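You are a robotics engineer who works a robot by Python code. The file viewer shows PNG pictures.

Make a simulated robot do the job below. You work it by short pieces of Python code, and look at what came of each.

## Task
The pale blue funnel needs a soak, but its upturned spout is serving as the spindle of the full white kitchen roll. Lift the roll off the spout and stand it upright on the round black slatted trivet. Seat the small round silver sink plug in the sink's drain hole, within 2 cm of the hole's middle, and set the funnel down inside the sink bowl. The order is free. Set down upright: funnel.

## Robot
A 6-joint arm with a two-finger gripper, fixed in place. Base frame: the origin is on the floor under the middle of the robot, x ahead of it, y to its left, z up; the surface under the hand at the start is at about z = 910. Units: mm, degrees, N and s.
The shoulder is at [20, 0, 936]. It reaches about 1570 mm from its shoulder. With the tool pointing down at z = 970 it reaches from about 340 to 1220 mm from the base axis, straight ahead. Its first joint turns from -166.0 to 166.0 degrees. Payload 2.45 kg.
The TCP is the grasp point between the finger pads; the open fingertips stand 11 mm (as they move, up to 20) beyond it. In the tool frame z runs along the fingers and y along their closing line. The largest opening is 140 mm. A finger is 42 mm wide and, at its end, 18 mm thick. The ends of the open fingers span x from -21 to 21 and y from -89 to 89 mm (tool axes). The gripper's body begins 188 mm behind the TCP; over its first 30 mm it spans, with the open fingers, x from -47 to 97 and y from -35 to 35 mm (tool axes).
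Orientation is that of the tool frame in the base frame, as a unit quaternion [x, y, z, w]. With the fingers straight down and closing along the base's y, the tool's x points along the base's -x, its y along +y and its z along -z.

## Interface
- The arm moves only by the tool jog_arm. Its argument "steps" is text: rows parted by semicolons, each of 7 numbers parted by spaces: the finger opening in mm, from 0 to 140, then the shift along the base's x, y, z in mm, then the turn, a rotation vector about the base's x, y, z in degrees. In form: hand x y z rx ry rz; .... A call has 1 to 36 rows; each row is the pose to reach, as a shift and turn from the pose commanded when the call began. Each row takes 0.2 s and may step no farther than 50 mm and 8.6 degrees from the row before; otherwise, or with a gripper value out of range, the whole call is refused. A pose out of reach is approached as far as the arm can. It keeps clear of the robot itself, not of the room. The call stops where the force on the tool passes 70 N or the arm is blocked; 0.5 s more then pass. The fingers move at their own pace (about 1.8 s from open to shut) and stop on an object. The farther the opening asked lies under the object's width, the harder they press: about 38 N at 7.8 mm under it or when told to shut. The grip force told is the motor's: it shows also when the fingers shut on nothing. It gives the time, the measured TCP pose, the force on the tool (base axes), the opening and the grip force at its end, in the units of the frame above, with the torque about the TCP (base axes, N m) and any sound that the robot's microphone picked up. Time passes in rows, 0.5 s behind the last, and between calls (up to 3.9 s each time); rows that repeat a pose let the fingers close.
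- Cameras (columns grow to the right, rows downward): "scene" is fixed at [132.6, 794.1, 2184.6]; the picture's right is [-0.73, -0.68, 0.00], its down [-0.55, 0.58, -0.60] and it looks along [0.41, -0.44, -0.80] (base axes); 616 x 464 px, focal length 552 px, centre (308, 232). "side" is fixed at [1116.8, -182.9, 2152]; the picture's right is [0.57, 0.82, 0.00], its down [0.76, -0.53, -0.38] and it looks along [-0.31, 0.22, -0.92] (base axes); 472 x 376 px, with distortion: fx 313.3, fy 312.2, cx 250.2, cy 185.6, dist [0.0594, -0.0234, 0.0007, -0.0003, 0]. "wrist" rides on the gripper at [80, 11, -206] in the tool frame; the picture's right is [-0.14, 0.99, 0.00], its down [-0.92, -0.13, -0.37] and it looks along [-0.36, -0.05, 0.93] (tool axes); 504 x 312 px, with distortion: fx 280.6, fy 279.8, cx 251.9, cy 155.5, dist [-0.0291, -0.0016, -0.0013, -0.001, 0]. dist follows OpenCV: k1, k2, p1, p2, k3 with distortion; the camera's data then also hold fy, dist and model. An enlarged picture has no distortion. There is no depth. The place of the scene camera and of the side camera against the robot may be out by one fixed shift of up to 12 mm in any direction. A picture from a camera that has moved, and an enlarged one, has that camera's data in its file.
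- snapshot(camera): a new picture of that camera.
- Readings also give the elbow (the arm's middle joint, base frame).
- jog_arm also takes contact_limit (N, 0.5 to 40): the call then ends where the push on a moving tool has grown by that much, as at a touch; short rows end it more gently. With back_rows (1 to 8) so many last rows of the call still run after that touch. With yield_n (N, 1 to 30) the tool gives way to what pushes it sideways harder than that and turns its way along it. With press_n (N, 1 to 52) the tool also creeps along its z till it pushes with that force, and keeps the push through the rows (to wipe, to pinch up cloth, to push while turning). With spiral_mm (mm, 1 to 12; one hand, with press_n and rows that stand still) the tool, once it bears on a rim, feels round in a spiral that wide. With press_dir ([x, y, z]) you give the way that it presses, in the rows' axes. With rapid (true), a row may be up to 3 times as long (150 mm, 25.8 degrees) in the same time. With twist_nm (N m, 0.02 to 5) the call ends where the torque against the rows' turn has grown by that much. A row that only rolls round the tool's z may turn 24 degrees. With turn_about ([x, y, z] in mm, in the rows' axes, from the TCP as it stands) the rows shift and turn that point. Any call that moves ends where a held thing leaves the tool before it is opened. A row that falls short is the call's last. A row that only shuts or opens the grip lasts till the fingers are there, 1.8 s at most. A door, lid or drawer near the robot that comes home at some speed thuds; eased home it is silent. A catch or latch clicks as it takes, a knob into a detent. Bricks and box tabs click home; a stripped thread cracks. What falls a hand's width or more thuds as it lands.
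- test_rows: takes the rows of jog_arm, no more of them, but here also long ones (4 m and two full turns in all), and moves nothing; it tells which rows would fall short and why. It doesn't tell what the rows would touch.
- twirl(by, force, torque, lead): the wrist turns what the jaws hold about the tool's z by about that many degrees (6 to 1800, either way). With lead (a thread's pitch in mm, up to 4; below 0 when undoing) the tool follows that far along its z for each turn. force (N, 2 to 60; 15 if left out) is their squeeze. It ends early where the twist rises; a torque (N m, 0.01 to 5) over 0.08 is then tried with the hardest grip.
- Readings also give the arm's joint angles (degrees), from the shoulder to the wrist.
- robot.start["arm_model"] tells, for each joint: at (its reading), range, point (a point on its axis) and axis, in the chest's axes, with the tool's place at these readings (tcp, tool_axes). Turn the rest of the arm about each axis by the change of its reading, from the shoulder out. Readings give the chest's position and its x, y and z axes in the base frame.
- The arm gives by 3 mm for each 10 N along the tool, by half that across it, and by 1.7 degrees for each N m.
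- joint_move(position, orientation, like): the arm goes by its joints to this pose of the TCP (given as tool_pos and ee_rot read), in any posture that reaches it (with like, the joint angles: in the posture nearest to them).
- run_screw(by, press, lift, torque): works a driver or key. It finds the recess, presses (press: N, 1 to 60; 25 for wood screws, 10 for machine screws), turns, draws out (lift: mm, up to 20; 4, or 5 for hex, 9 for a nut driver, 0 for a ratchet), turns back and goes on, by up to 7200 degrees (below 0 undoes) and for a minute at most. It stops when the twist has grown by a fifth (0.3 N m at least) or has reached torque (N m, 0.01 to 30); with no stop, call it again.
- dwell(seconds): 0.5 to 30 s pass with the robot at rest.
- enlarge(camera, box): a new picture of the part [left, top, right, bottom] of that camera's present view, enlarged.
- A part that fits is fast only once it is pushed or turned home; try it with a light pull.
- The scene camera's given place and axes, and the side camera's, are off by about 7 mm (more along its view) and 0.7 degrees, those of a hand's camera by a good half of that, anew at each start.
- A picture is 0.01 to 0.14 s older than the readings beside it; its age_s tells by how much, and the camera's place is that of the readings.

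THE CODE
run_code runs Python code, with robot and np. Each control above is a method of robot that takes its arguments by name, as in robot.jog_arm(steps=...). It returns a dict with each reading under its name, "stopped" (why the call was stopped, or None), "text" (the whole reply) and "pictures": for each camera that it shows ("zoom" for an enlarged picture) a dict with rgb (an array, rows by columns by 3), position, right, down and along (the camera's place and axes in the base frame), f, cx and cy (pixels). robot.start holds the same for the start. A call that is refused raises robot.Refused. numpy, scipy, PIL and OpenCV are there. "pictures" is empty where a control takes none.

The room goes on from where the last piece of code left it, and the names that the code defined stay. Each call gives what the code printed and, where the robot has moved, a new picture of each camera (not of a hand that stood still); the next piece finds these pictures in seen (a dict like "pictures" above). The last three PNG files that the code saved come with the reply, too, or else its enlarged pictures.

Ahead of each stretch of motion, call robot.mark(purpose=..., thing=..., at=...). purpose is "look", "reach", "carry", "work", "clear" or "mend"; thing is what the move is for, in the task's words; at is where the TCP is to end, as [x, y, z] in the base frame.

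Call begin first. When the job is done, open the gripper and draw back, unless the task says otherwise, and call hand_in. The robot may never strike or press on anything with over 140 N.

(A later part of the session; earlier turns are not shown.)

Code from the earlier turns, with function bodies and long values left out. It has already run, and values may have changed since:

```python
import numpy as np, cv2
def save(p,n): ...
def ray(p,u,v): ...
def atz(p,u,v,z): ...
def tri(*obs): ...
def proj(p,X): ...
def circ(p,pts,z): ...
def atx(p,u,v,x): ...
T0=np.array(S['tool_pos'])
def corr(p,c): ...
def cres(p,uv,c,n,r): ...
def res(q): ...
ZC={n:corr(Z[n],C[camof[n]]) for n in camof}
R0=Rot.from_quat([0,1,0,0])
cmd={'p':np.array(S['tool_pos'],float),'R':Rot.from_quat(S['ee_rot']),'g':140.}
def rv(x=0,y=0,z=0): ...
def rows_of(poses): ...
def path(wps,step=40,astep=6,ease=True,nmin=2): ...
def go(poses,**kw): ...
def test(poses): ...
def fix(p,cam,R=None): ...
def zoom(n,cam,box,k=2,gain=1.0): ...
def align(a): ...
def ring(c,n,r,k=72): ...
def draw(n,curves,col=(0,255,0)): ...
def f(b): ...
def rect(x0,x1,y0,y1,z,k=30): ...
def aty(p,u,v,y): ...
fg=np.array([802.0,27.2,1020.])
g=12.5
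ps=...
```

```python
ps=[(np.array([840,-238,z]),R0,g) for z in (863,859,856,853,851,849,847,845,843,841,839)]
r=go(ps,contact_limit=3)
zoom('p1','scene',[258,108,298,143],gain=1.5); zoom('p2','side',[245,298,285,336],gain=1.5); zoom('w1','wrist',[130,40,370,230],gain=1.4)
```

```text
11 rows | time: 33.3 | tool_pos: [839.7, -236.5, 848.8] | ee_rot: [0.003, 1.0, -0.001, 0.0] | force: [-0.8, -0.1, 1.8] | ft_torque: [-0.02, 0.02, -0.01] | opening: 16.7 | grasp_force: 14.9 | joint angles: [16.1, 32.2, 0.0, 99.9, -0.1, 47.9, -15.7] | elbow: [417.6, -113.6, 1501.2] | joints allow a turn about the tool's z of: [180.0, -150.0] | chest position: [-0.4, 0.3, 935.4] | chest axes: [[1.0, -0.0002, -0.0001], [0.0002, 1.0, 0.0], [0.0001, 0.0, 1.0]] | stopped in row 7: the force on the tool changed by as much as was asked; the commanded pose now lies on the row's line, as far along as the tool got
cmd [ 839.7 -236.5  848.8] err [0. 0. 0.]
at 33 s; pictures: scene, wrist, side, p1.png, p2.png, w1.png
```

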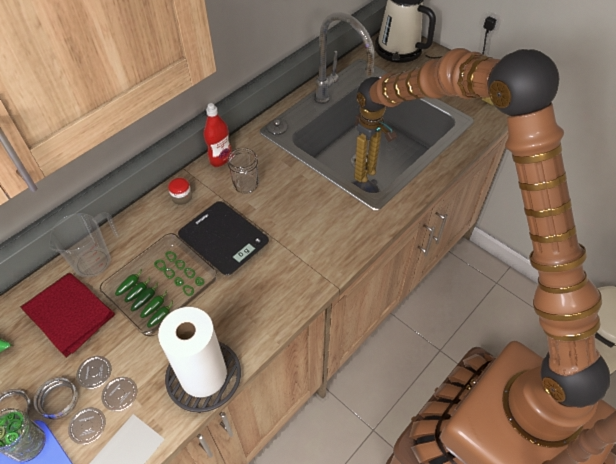

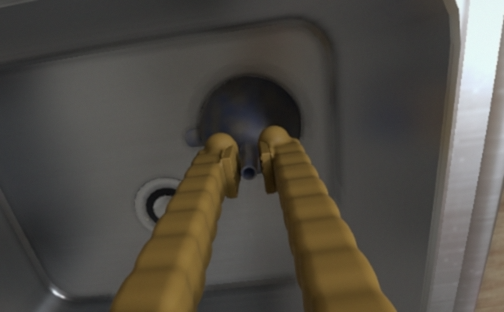

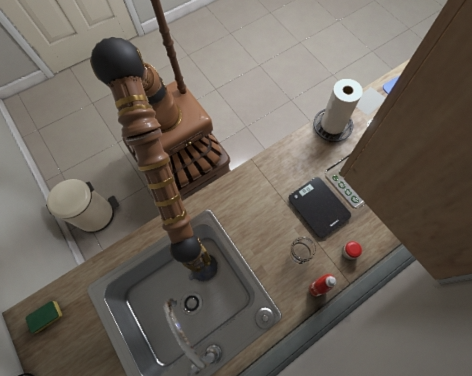

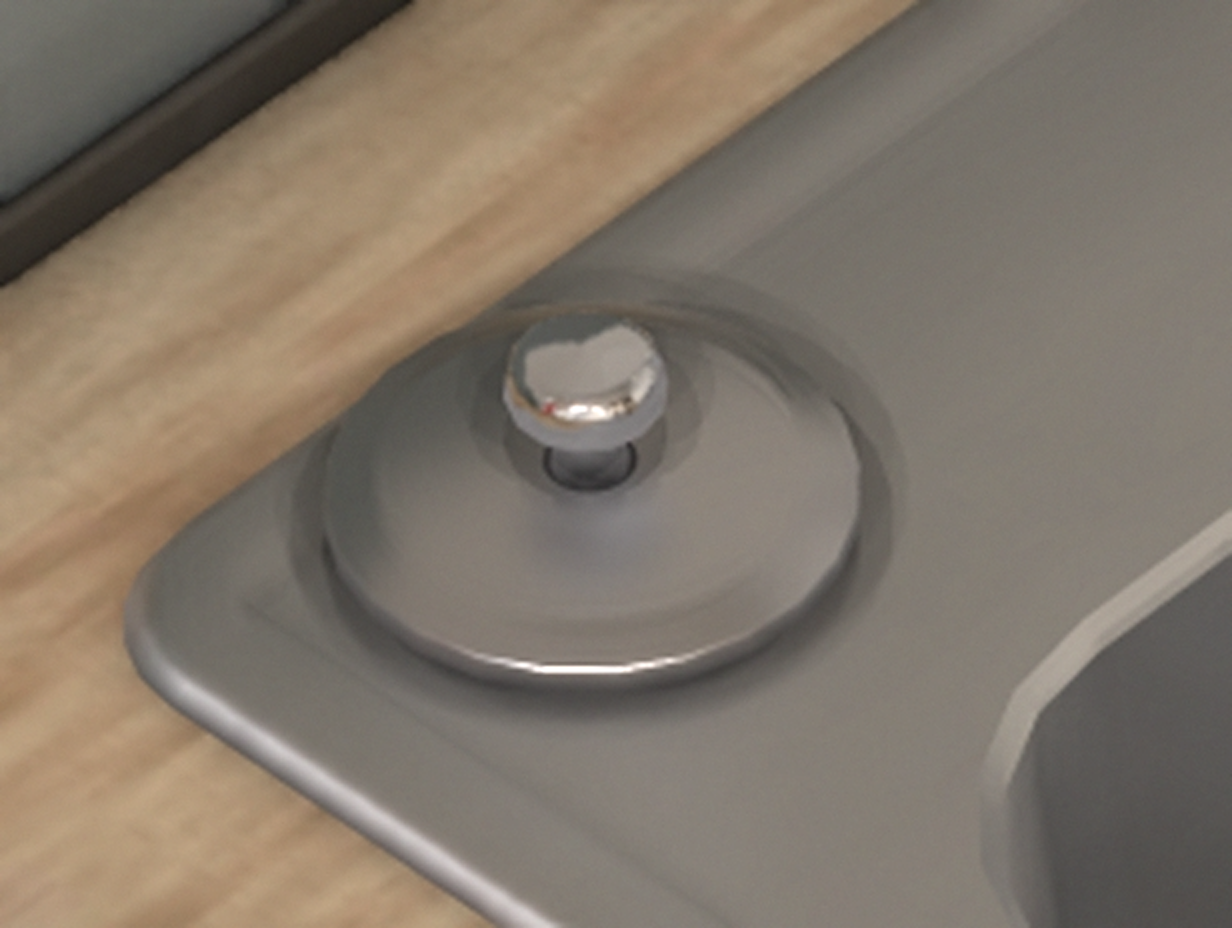

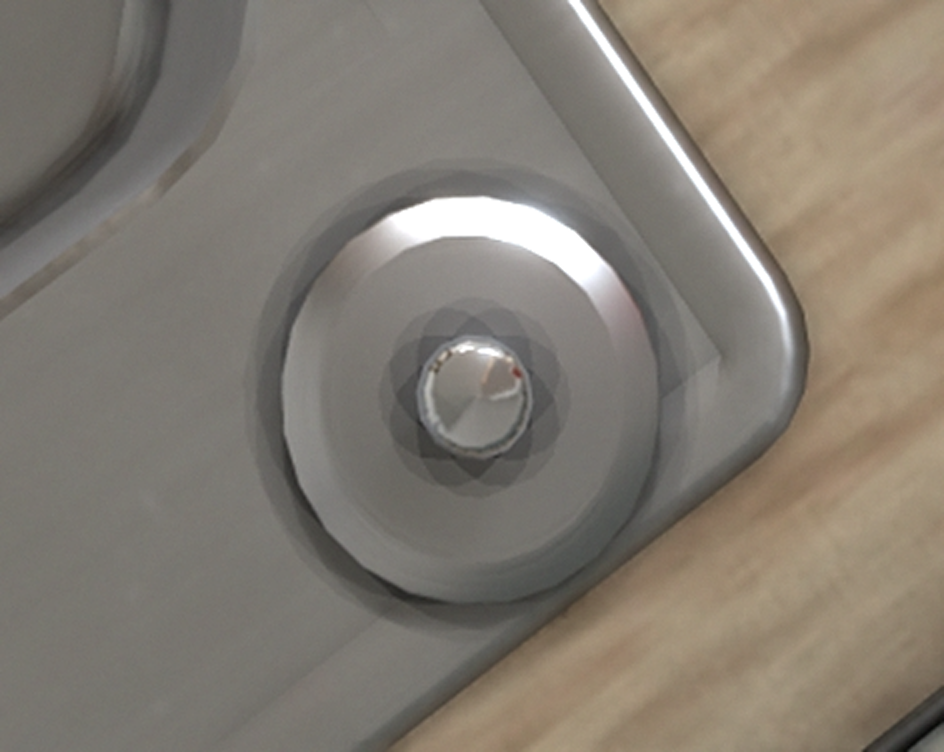

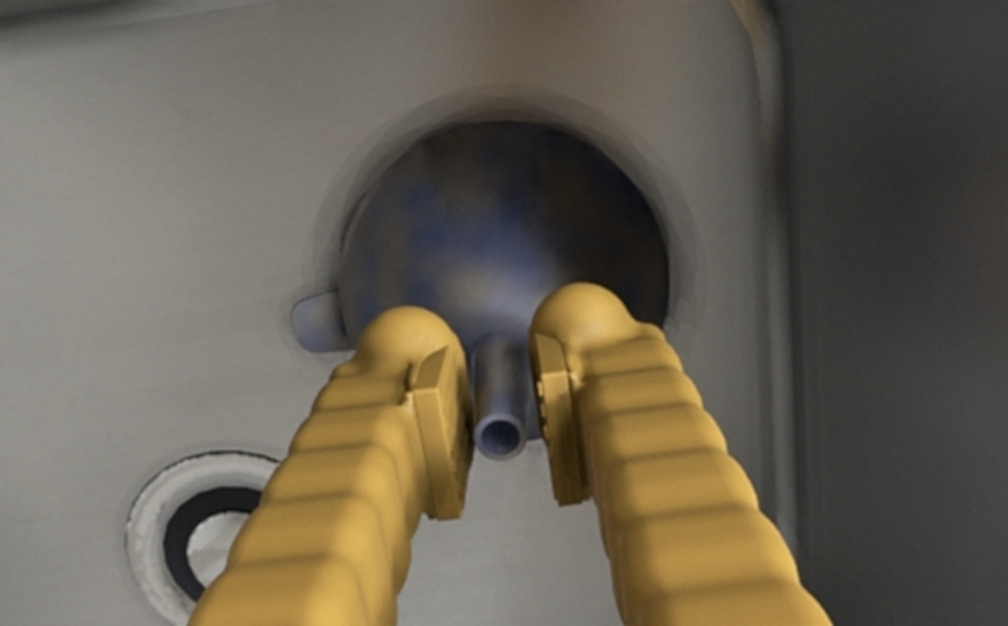

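```python
kt=tri((ZC['p1'],585,365),(ZC['p2'],474,397)); print('knob top',kt)
K=kt[0]
def onaxis(p,u,v,c):
    o,d=ray(p,u,v); t=((c[:2]-o[:2])@d[:2])/(d[:2]@d[:2]); return o+d*t,t/p['f']
print('stem base',onaxis(ZC['p1'],590,465,K)); print('head wide',onaxis(ZC['p1'],585,388,K)); print('disc edge level',onaxis(ZC['p1'],592,490,K)); 
print('knob dia',165*onaxis(ZC['p1'],590,465,K)[1],'disc dia',535*onaxis(ZC['p1'],590,465,K)[1])
print(tri((ZC['p1'],585,365),(ZC['p2'],474,397),(ZC['h'],240,200)))
Rp=rv(0,-15,0)*R0
print('drain now',circ(ZC['w1'],[(126,540),(150,478),(220,451),(270,458),(150,600)],740),circ(ZC['w1'],[(164,545),(185,503),(228,486),(180,588)],740))
test([(np.array([850,-230,960.]),R0,46),(np.array([1150,-146,980.]),Rp,46),(np.array([1155,-146,944.]),Rp,46),(np.array([930,-200,1000.]),Rp,46),(np.array([895,-357,950.]),Rp,46),(np.array([938,-357,770.]),Rp,46)])
```

```text
knob top (array([1151.5, -145.1,  936.6]), [0.4, 0.4])
stem base (array([1151.36, -145.25,  920.02]), np.float64(0.12798736833682425))
head wide (array([1151.37, -145.24,  932.82]), np.float64(0.1273987322735222))
disc edge level (array([1151.32, -145.29,  915.83]), np.float64(0.12818078065357189))
knob dia 21.117915775576 disc dia 68.47324206020097
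(array([1151.8, -146.1,  936.5]), [0.6, 1.3, 1.8])
drain now (array([ 933.7, -359.2,   44.9]), np.float64(0.3)) (array([ 935.6, -357.7,   31.5]), np.float64(0.1))
every row is in reach
at 33 s; pictures: scene, wrist, side
```

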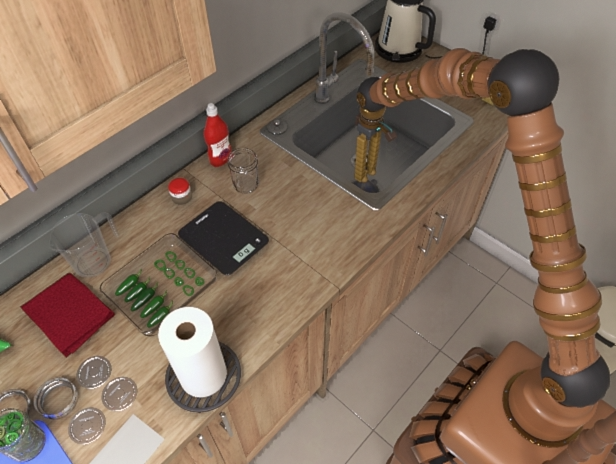

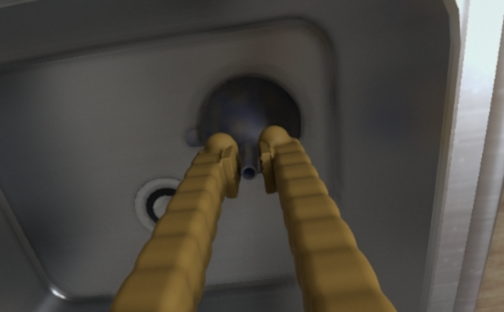

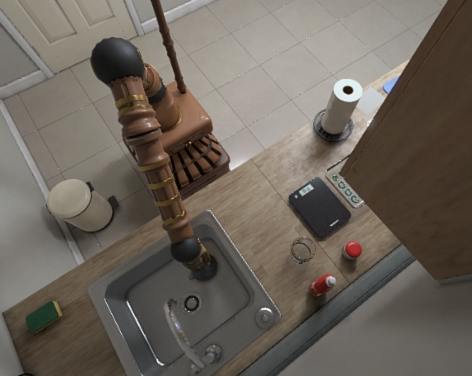

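```python
p0=cmd['p'].copy()
robot.mark(purpose='clear',thing='pale blue funnel',at=[840,-236,900])
r=go([(p0,cmd['R'],44),(p0+[0,0,10],R0,44),(p0+[0,0,34],R0,44),(p0+[0,1,52],R0,44)])
if not r['stopped']:
    robot.mark(purpose='reach',thing='silver sink plug',at=[1155,-145.5,944])
    ps=path([((865,-222,950),rv(0,-2,0)*R0,44),((980,-178,992),rv(0,-9,0)*R0,44),((1120,-147,996),Rp,44),((1147,-145.5,974),Rp,44)],step=42)
    r=go(ps)
    zoom('w1','wrist',[180,90,320,210],gain=1.3); zoom('p1','scene',[250,88,305,143],gain=1.3); zoom('d1','side',[160,215,260,315],gain=1.4)
```

```text
4 rows | time: 35.1 | tool_pos: [840.2, -236.8, 901.8] | ee_rot: [-0.002, 1.0, -0.001, 0.001] | force: [0.0, 0.8, 1.0] | ft_torque: [0.0, -0.03, -0.02] | opening: 43.8 | grasp_force: 0.0 | joint angles: [16.1, 29.7, 0.0, 98.0, -0.1, 52.2, -16.3] | elbow: [396.5, -105.7, 1521.0] | joints allow a turn about the tool's z of: [180.0, -150.0] | chest position: [-0.4, 0.3, 935.4] | chest axes: [[1.0, -0.0002, -0.0001], [0.0002, 1.0, 0.0], [0.0001, 0.0, 1.0]]
cmd [ 839.7 -235.5  900.8] err [ 0.5 -1.3  1. ]
11 rows | time: 37.7 | tool_pos: [1148.4, -146.4, 974.1] | ee_rot: [-0.001, 0.992, 0.001, 0.128] | force: [0.2, -0.1, 0.8] | ft_torque: [0.02, -0.05, 0.01] | opening: 43.8 | grasp_force: 0.1 | joint angles: [8.0, 43.9, 0.0, 64.1, 2.5, 57.6, -9.2] | elbow: [536.1, -72.3, 1411.1] | joints allow a turn about the tool's z of: [180.0, -160.0] | chest position: [-0.4, 0.3, 935.4] | chest axes: [[1.0, -0.0002, -0.0001], [0.0002, 1.0, 0.0], [0.0001, 0.0, 1.0]]
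cmd [1147.  -145.5  974. ] err [ 1.4 -0.9  0.1]
at 38 s; pictures: scene, wrist, side, w1.png, p1.png, d1.png
```

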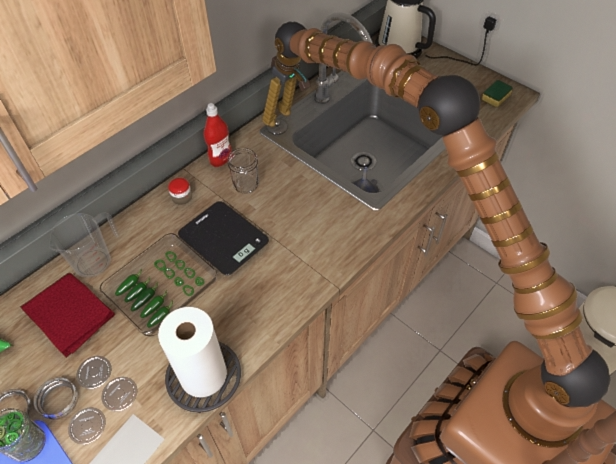

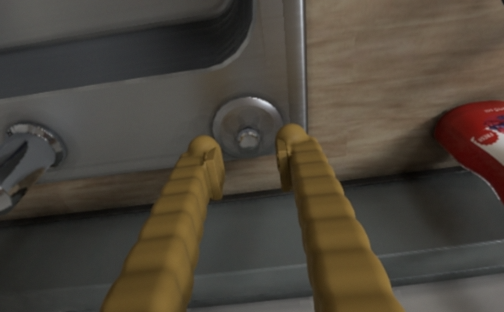

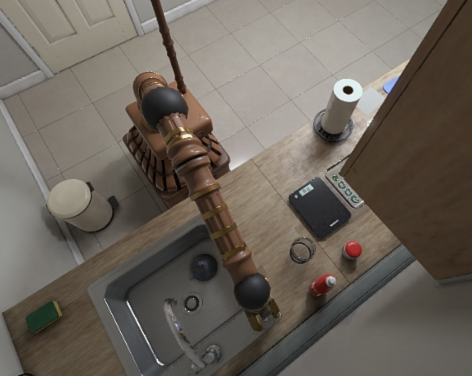

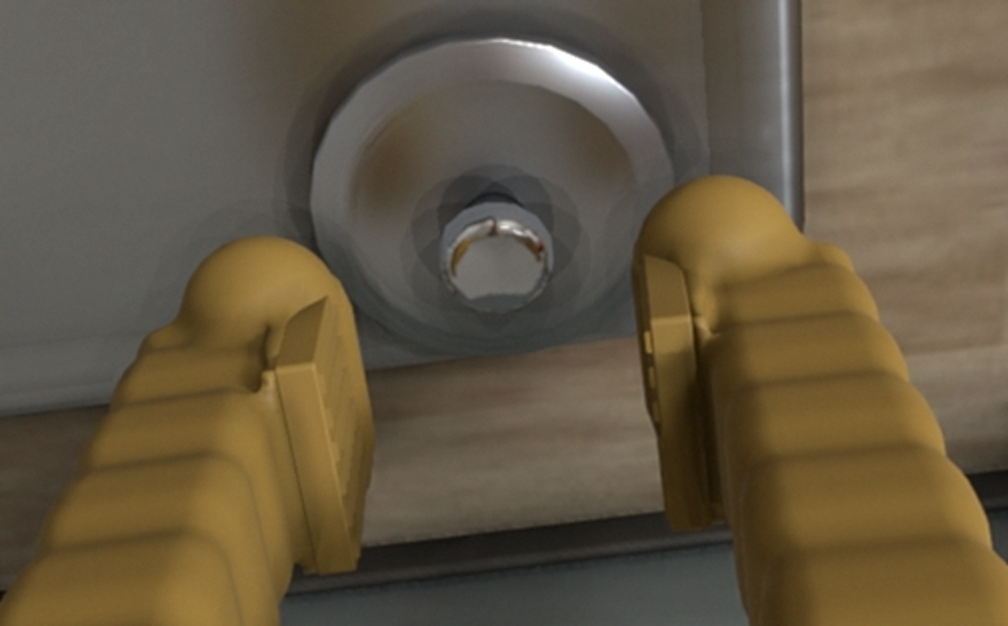

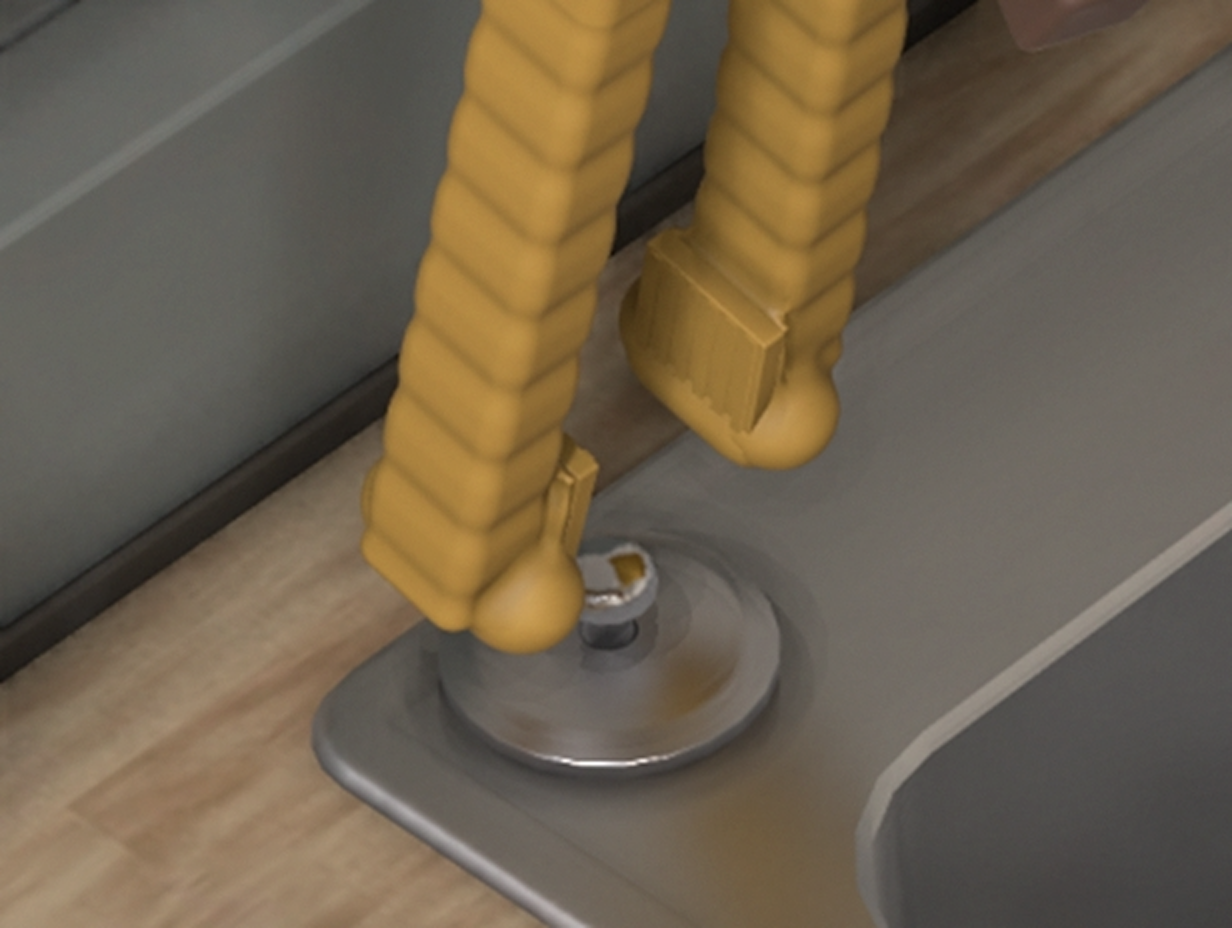

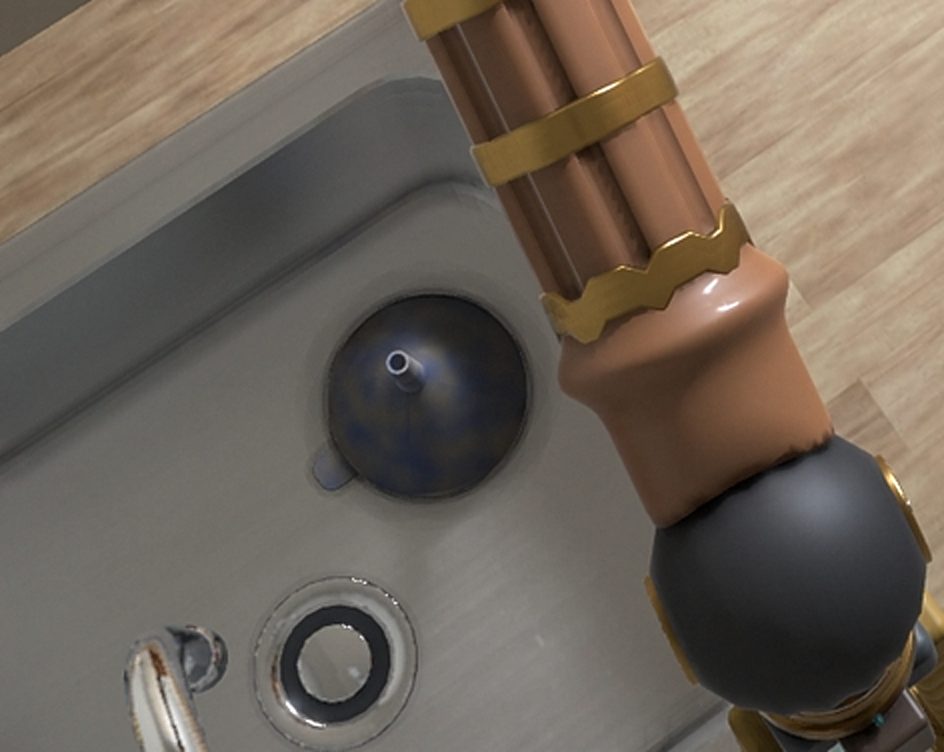

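```python
print(atz(ZC['w1'],497,270,936.6), tri((ZC['w1'],497,270),(ZC['p2'],474,397)), tri((ZC['w1'],497,270),(ZC['p1'],605,575)))
print(circ(ZC['w1'],[(310,200),(350,95),(490,38),(600,65),(672,170),(380,322)],916))
print('funnel tip',atz(ZC['d1'],398,362,864),circ(ZC['d1'],[(328,395),(430,294),(527,395),(430,497)],744))
```

```text
[1152.37 -147.51  936.6 ] (array([1151.6, -146.1,  938.2]), [1.3, 1.3]) (array([1154.7, -147.9,  932. ]), [0.6, 0.6])
(array([1151.7, -147.7,   34.1]), np.float64(0.2))
funnel tip [ 841.41 -237.39  864.  ] (array([ 840.8, -237.8,   57.5]), np.float64(0.0))
at 38 s; pictures: none, as the robot has not moved
```

```python
pg=np.array([1154.6,-147.0,943.3])
ps=[(np.array([1150.5,-146.4,962.]),Rp,36),(np.array([1153.5,-147,951.]),Rp,32),(np.array([1154.4,-147,946.5]),Rp,32),(pg,Rp,32)]
r=go(ps,contact_limit=3)
pg=cmd['p'].copy()+([0,0,0.8] if r['stopped'] else 0)
r=go([(pg,Rp,16),(pg,Rp,16)])
zoom('w1','wrist',[190,100,310,200],gain=1.3); zoom('p1','scene',[255,100,300,143],gain=1.3)
```

```text
4 rows | time: 39.4 | tool_pos: [1154.5, -148.4, 945.5] | ee_rot: [-0.001, 0.992, 0.001, 0.128] | force: [0.2, -0.3, -0.1] | ft_torque: [-0.01, 0.0, 0.04] | opening: 31.4 | grasp_force: 0.0 | joint angles: [8.0, 45.2, 0.0, 64.5, 2.6, 55.7, -9.3] | elbow: [544.9, -75.5, 1397.5] | joints allow a turn about the tool's z of: [180.0, -160.0] | chest position: [-0.4, 0.3, 935.4] | chest axes: [[1.0, -0.0002, -0.0002], [0.0002, 1.0, 0.0], [0.0002, 0.0, 1.0]]
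cmd [1154.6 -147.   943.3] err [-0.1 -1.4  2.2]
2 rows | time: 41.0 | tool_pos: [1154.5, -148.6, 945.2] | ee_rot: [-0.001, 0.992, 0.001, 0.128] | force: [-0.9, 0.7, -0.6] | mean force: [-0.01, 0.15, -0.06] | ft_torque: [-0.02, 0.01, 0.0] | opening: 20.5 | grasp_force: 14.5 | joint angles: [8.0, 45.2, 0.0, 64.5, 2.6, 55.7, -9.4] | elbow: [544.9, -75.5, 1397.5] | joints allow a turn about the tool's z of: [180.0, -160.0] | chest position: [-0.4, 0.3, 935.4] | chest axes: [[1.0, -0.0002, -0.0002], [0.0002, 1.0, 0.0], [0.0002, 0.0, 1.0]]
cmd [1154.6 -147.   943.3] err [-0.1 -1.6  1.9]
at 41 s; pictures: scene, wrist, side, w1.png, p1.png
```

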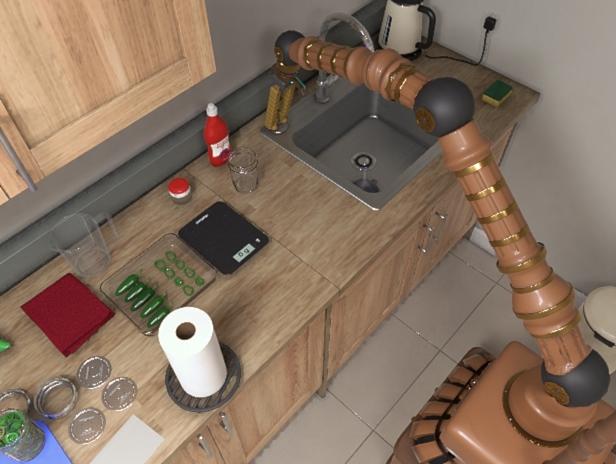

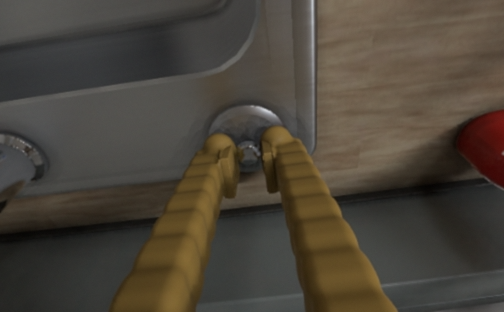

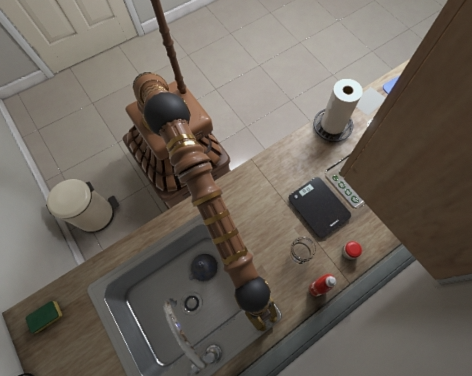

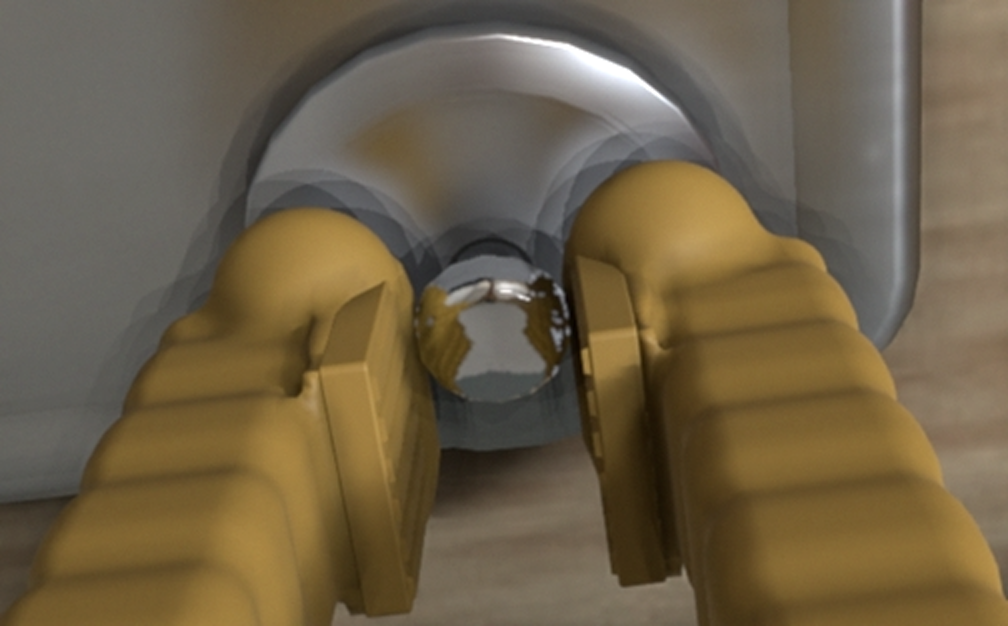

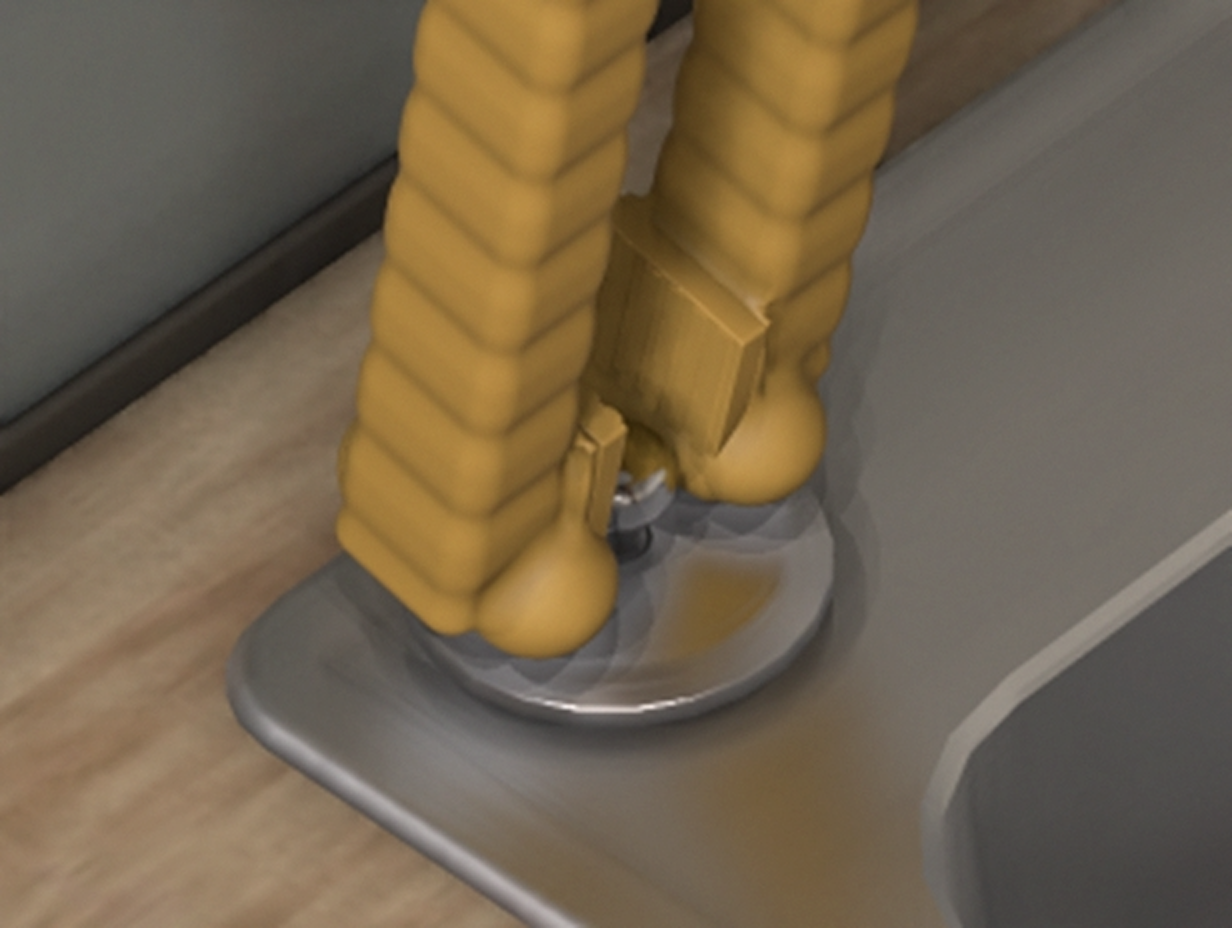

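```python
g=16
robot.mark(purpose='carry',thing='silver sink plug',at=[937.5,-358,772])
r=go([(pg+d,Rp,g) for d in np.array([[0,0,3],[-1,0,10],[-4,-1,18],[-8,-3,23]])])
zoom('w1','wrist',[190,100,310,200],gain=1.3); zoom('p1','scene',[255,95,300,138],gain=1.3)
```

```text
4 rows | time: 42.2 | tool_pos: [1148.0, -151.1, 967.1] | ee_rot: [-0.001, 0.992, 0.001, 0.128] | force: [0.1, 0.0, 0.4] | ft_torque: [-0.02, 0.0, 0.02] | opening: 20.5 | grasp_force: 14.4 | joint angles: [8.2, 43.9, 0.0, 64.7, 2.7, 56.8, -9.5] | elbow: [534.8, -74.8, 1409.2] | joints allow a turn about the tool's z of: [180.0, -160.0] | chest position: [-0.4, 0.3, 935.4] | chest axes: [[1.0, -0.0002, -0.0002], [0.0002, 1.0, 0.0], [0.0002, 0.0, 1.0]]
cmd [1146.6 -150.   966.3] err [ 1.4 -1.1  0.8]
at 42 s; pictures: scene, wrist, side, w1.png, p1.png
```

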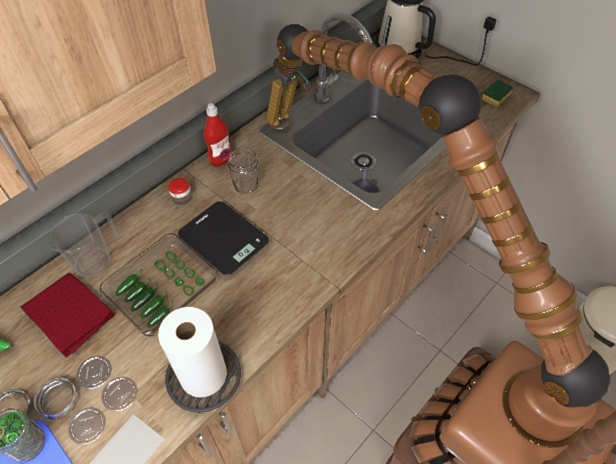

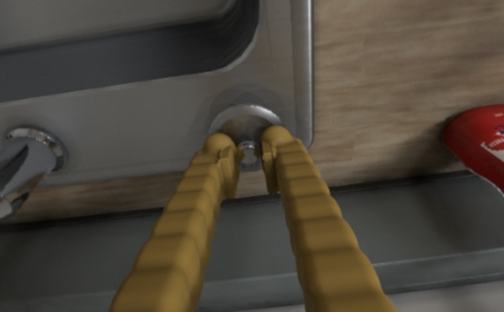

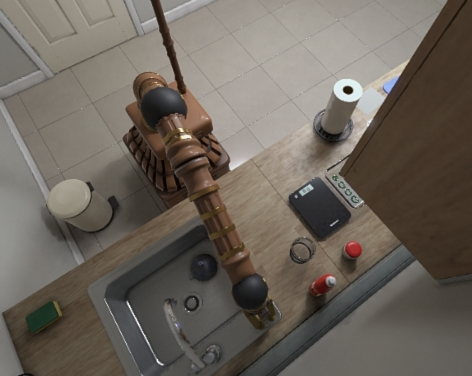

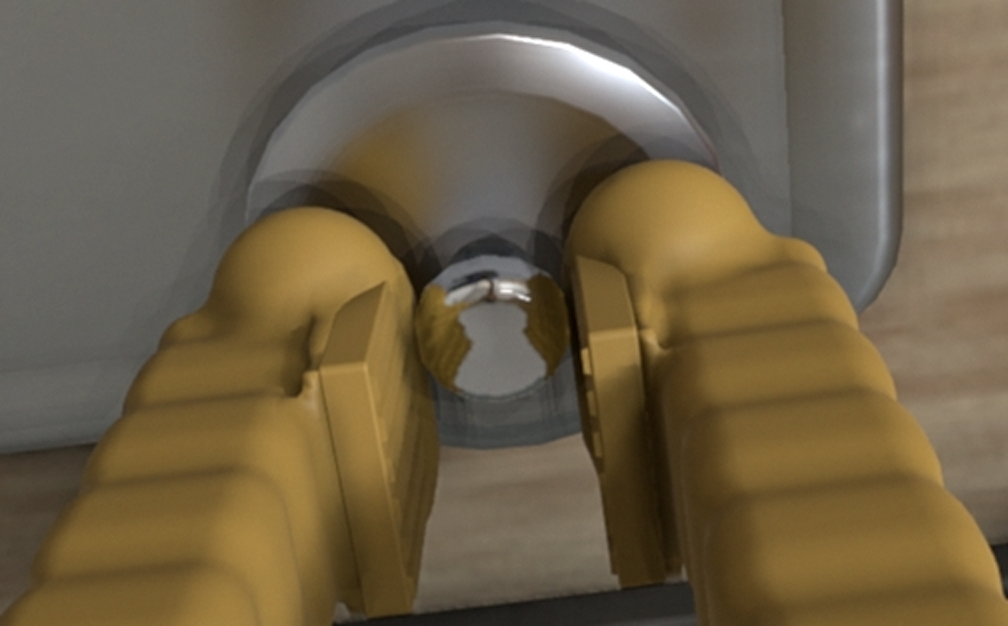

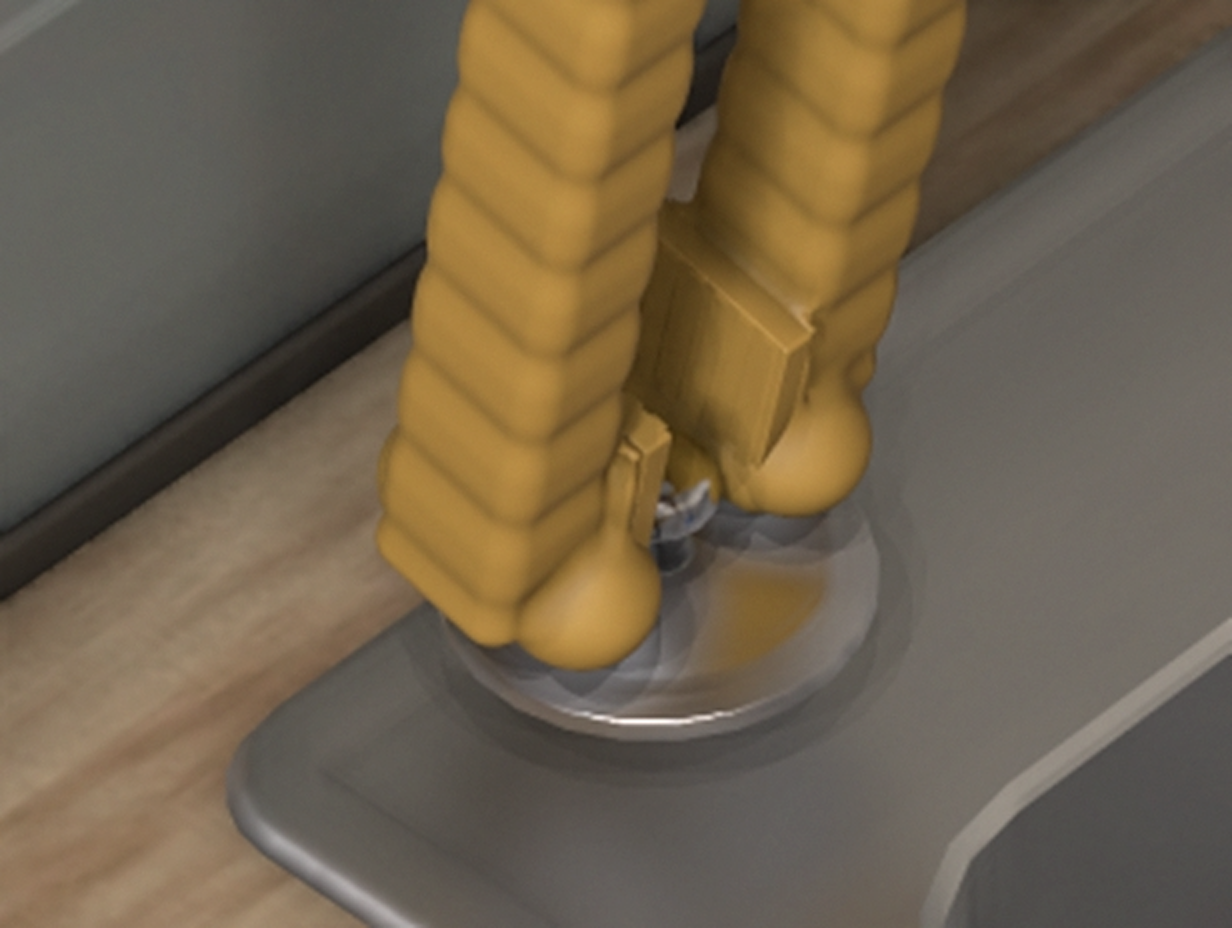

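```python
bx=tri((ZC['q'],555/2,343/2),(ZC['p'],500/2,95/2)); print('box corner',bx[0]-T0,bx[1])
# tap model
arc=[(951,-355.5,z) for z in np.linspace(1110,1190,9)]+[(1045.5-94.5*np.cos(a),-355,1190+94.5*np.sin(a)) for a in np.linspace(0,np.pi,30)]+[(1140,-354,z) for z in np.linspace(912,1190,28)]
arc=np.array(arc)
zoom('t1','scene',[300,0,400,110]); draw('t1',[arc])
def boxd(Pt,lo,hi): return np.linalg.norm(np.maximum(np.maximum(np.array(lo)-Pt,Pt-np.array(hi)),0),axis=1)
def clear(p,R,pts):
    Pt=R.inv().apply(pts-p)
    return min(boxd(Pt,(-24,-50,-190),(24,50,20)).min(),boxd(Pt,(-48,-48,-275),(48,48,-188)).min(),boxd(Pt,(-72,-22,-265),(-40,22,-210)).min(),boxd(Pt,(40,-15,-235),(105,35,-180)).min(),np.linalg.norm(Pt-[0,0,-320],axis=1).min()-58)
spout=np.array([(841,-237.5,z) for z in np.linspace(810,864,8)])
ps=path([((1060,-170,968),Rp,g),((935,-225,958),Rp,g),((888,-310,915),Rp,g),((897,-354,850),Rp,g),((930,-358,800),Rp,g),((937.5,-358.5,790),Rp,g)],step=28)
for p,R,_ in ps: print(p,'tap %.0f'%(clear(p,R,arc)-14),'spout %.0f'%(clear(p,R,spout)-8))
print(clear(np.array([937.5,-358.5,768]),Rp,arc)-14)
test(ps)
```

```text
box corner [ 46.2  14.5 183.6] [0.7, 0.7]
[1137.28 -151.53  966.77] tap 132 spout 283
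[1118.7  -155.06  967.43] tap 128 spout 265
[1092.35 -161.09  967.89] tap 122 spout 240
[1066.26 -168.15  968.  ] tap 115 spout 214
[1040.38 -175.97  967.74] tap 109 spout 190
[1014.71 -184.38  966.72] tap 105 spout 166
[ 989.45 -193.84  965.03] tap 98 spout 143
[ 964.96 -205.01  962.64] tap 86 spout 121
[ 942.13 -219.06  959.4 ] tap 75 spout 101
[ 923.28 -237.59  954.18] tap 62 spout 83
[ 908.3  -258.41  945.72] tap 53 spout 67
[ 896.42 -280.1   934.88] tap 49 spout 51
[ 888.85 -302.06  921.18] tap 43 spout 38
[ 888.56 -322.23  903.33] tap 35 spout 40
[ 890.96 -339.23  882.49] tap 31 spout 51
[ 895.04 -351.77  858.98] tap 33 spout 62
[ 904.16 -355.77  834.15] tap 31 spout 66
[ 920.32 -357.29  812.56] tap 23 spout 72
[ 931.79 -358.14  797.53] tap 28 spout 77
[ 937.5 -358.5  790. ] tap 25 spout 79
29.8312412353621
every row is in reach
at 42 s; pictures: scene, wrist, side, t1.png
```

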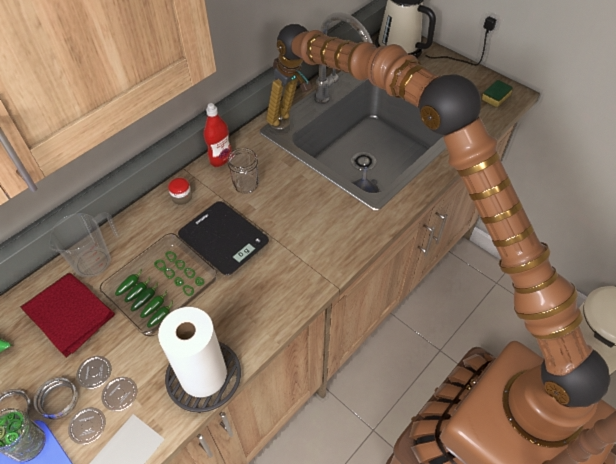

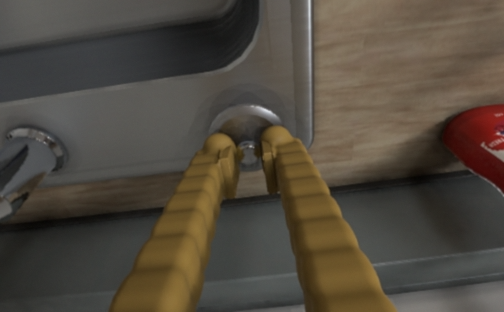

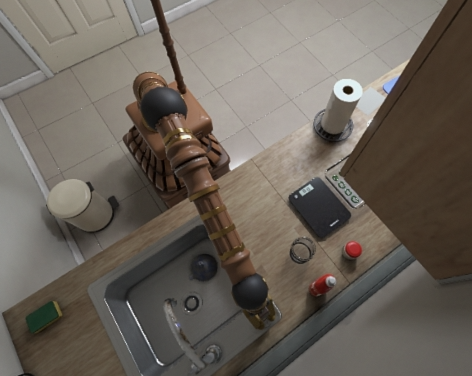

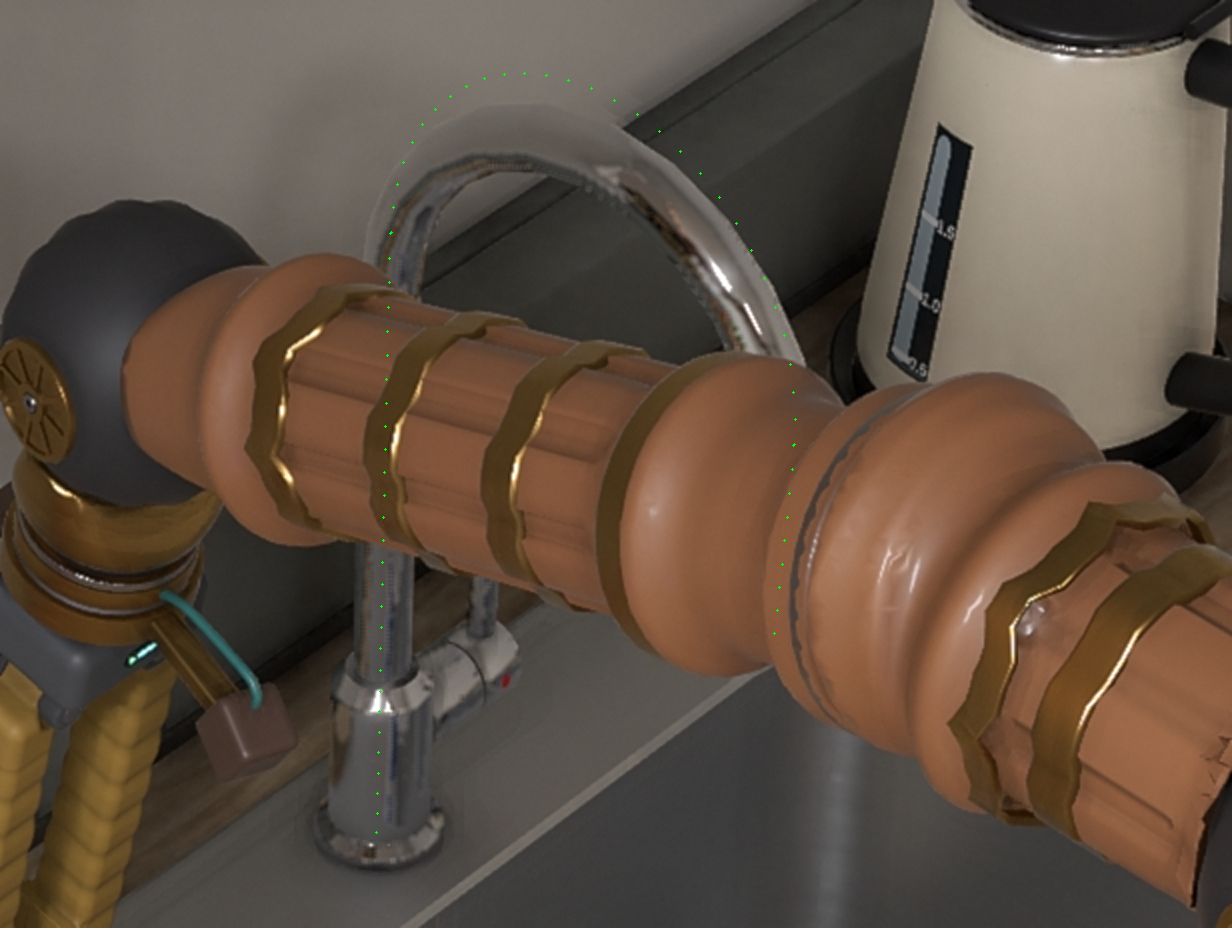

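```python
r=go(ps)
zoom('w1','wrist',[180,80,320,200],gain=1.5); zoom('p1','scene',[338,135,390,185],gain=1.6); zoom('p2','side',[165,275,220,325],gain=1.6)
```

```text
20 rows | time: 46.7 | tool_pos: [937.4, -358.7, 790.2] | ee_rot: [-0.001, 0.992, 0.001, 0.13] | force: [0.5, -0.9, -0.7] | ft_torque: [0.0, 0.02, 0.03] | opening: 20.5 | grasp_force: 14.7 | joint angles: [23.3, 39.3, 0.0, 94.7, 11.0, 32.9, -32.0] | elbow: [460.8, -190.1, 1447.5] | joints allow a turn about the tool's z of: [200.0, -140.0] | chest position: [-0.4, 0.3, 935.4] | chest axes: [[1.0, -0.0002, -0.0001], [0.0002, 1.0, 0.0], [0.0001, 0.0, 1.0]]
cmd [ 937.5 -358.5  790. ] err [-0.1 -0.2  0.2]
at 47 s; pictures: scene, wrist, side, w1.png, p1.png, p2.png
```

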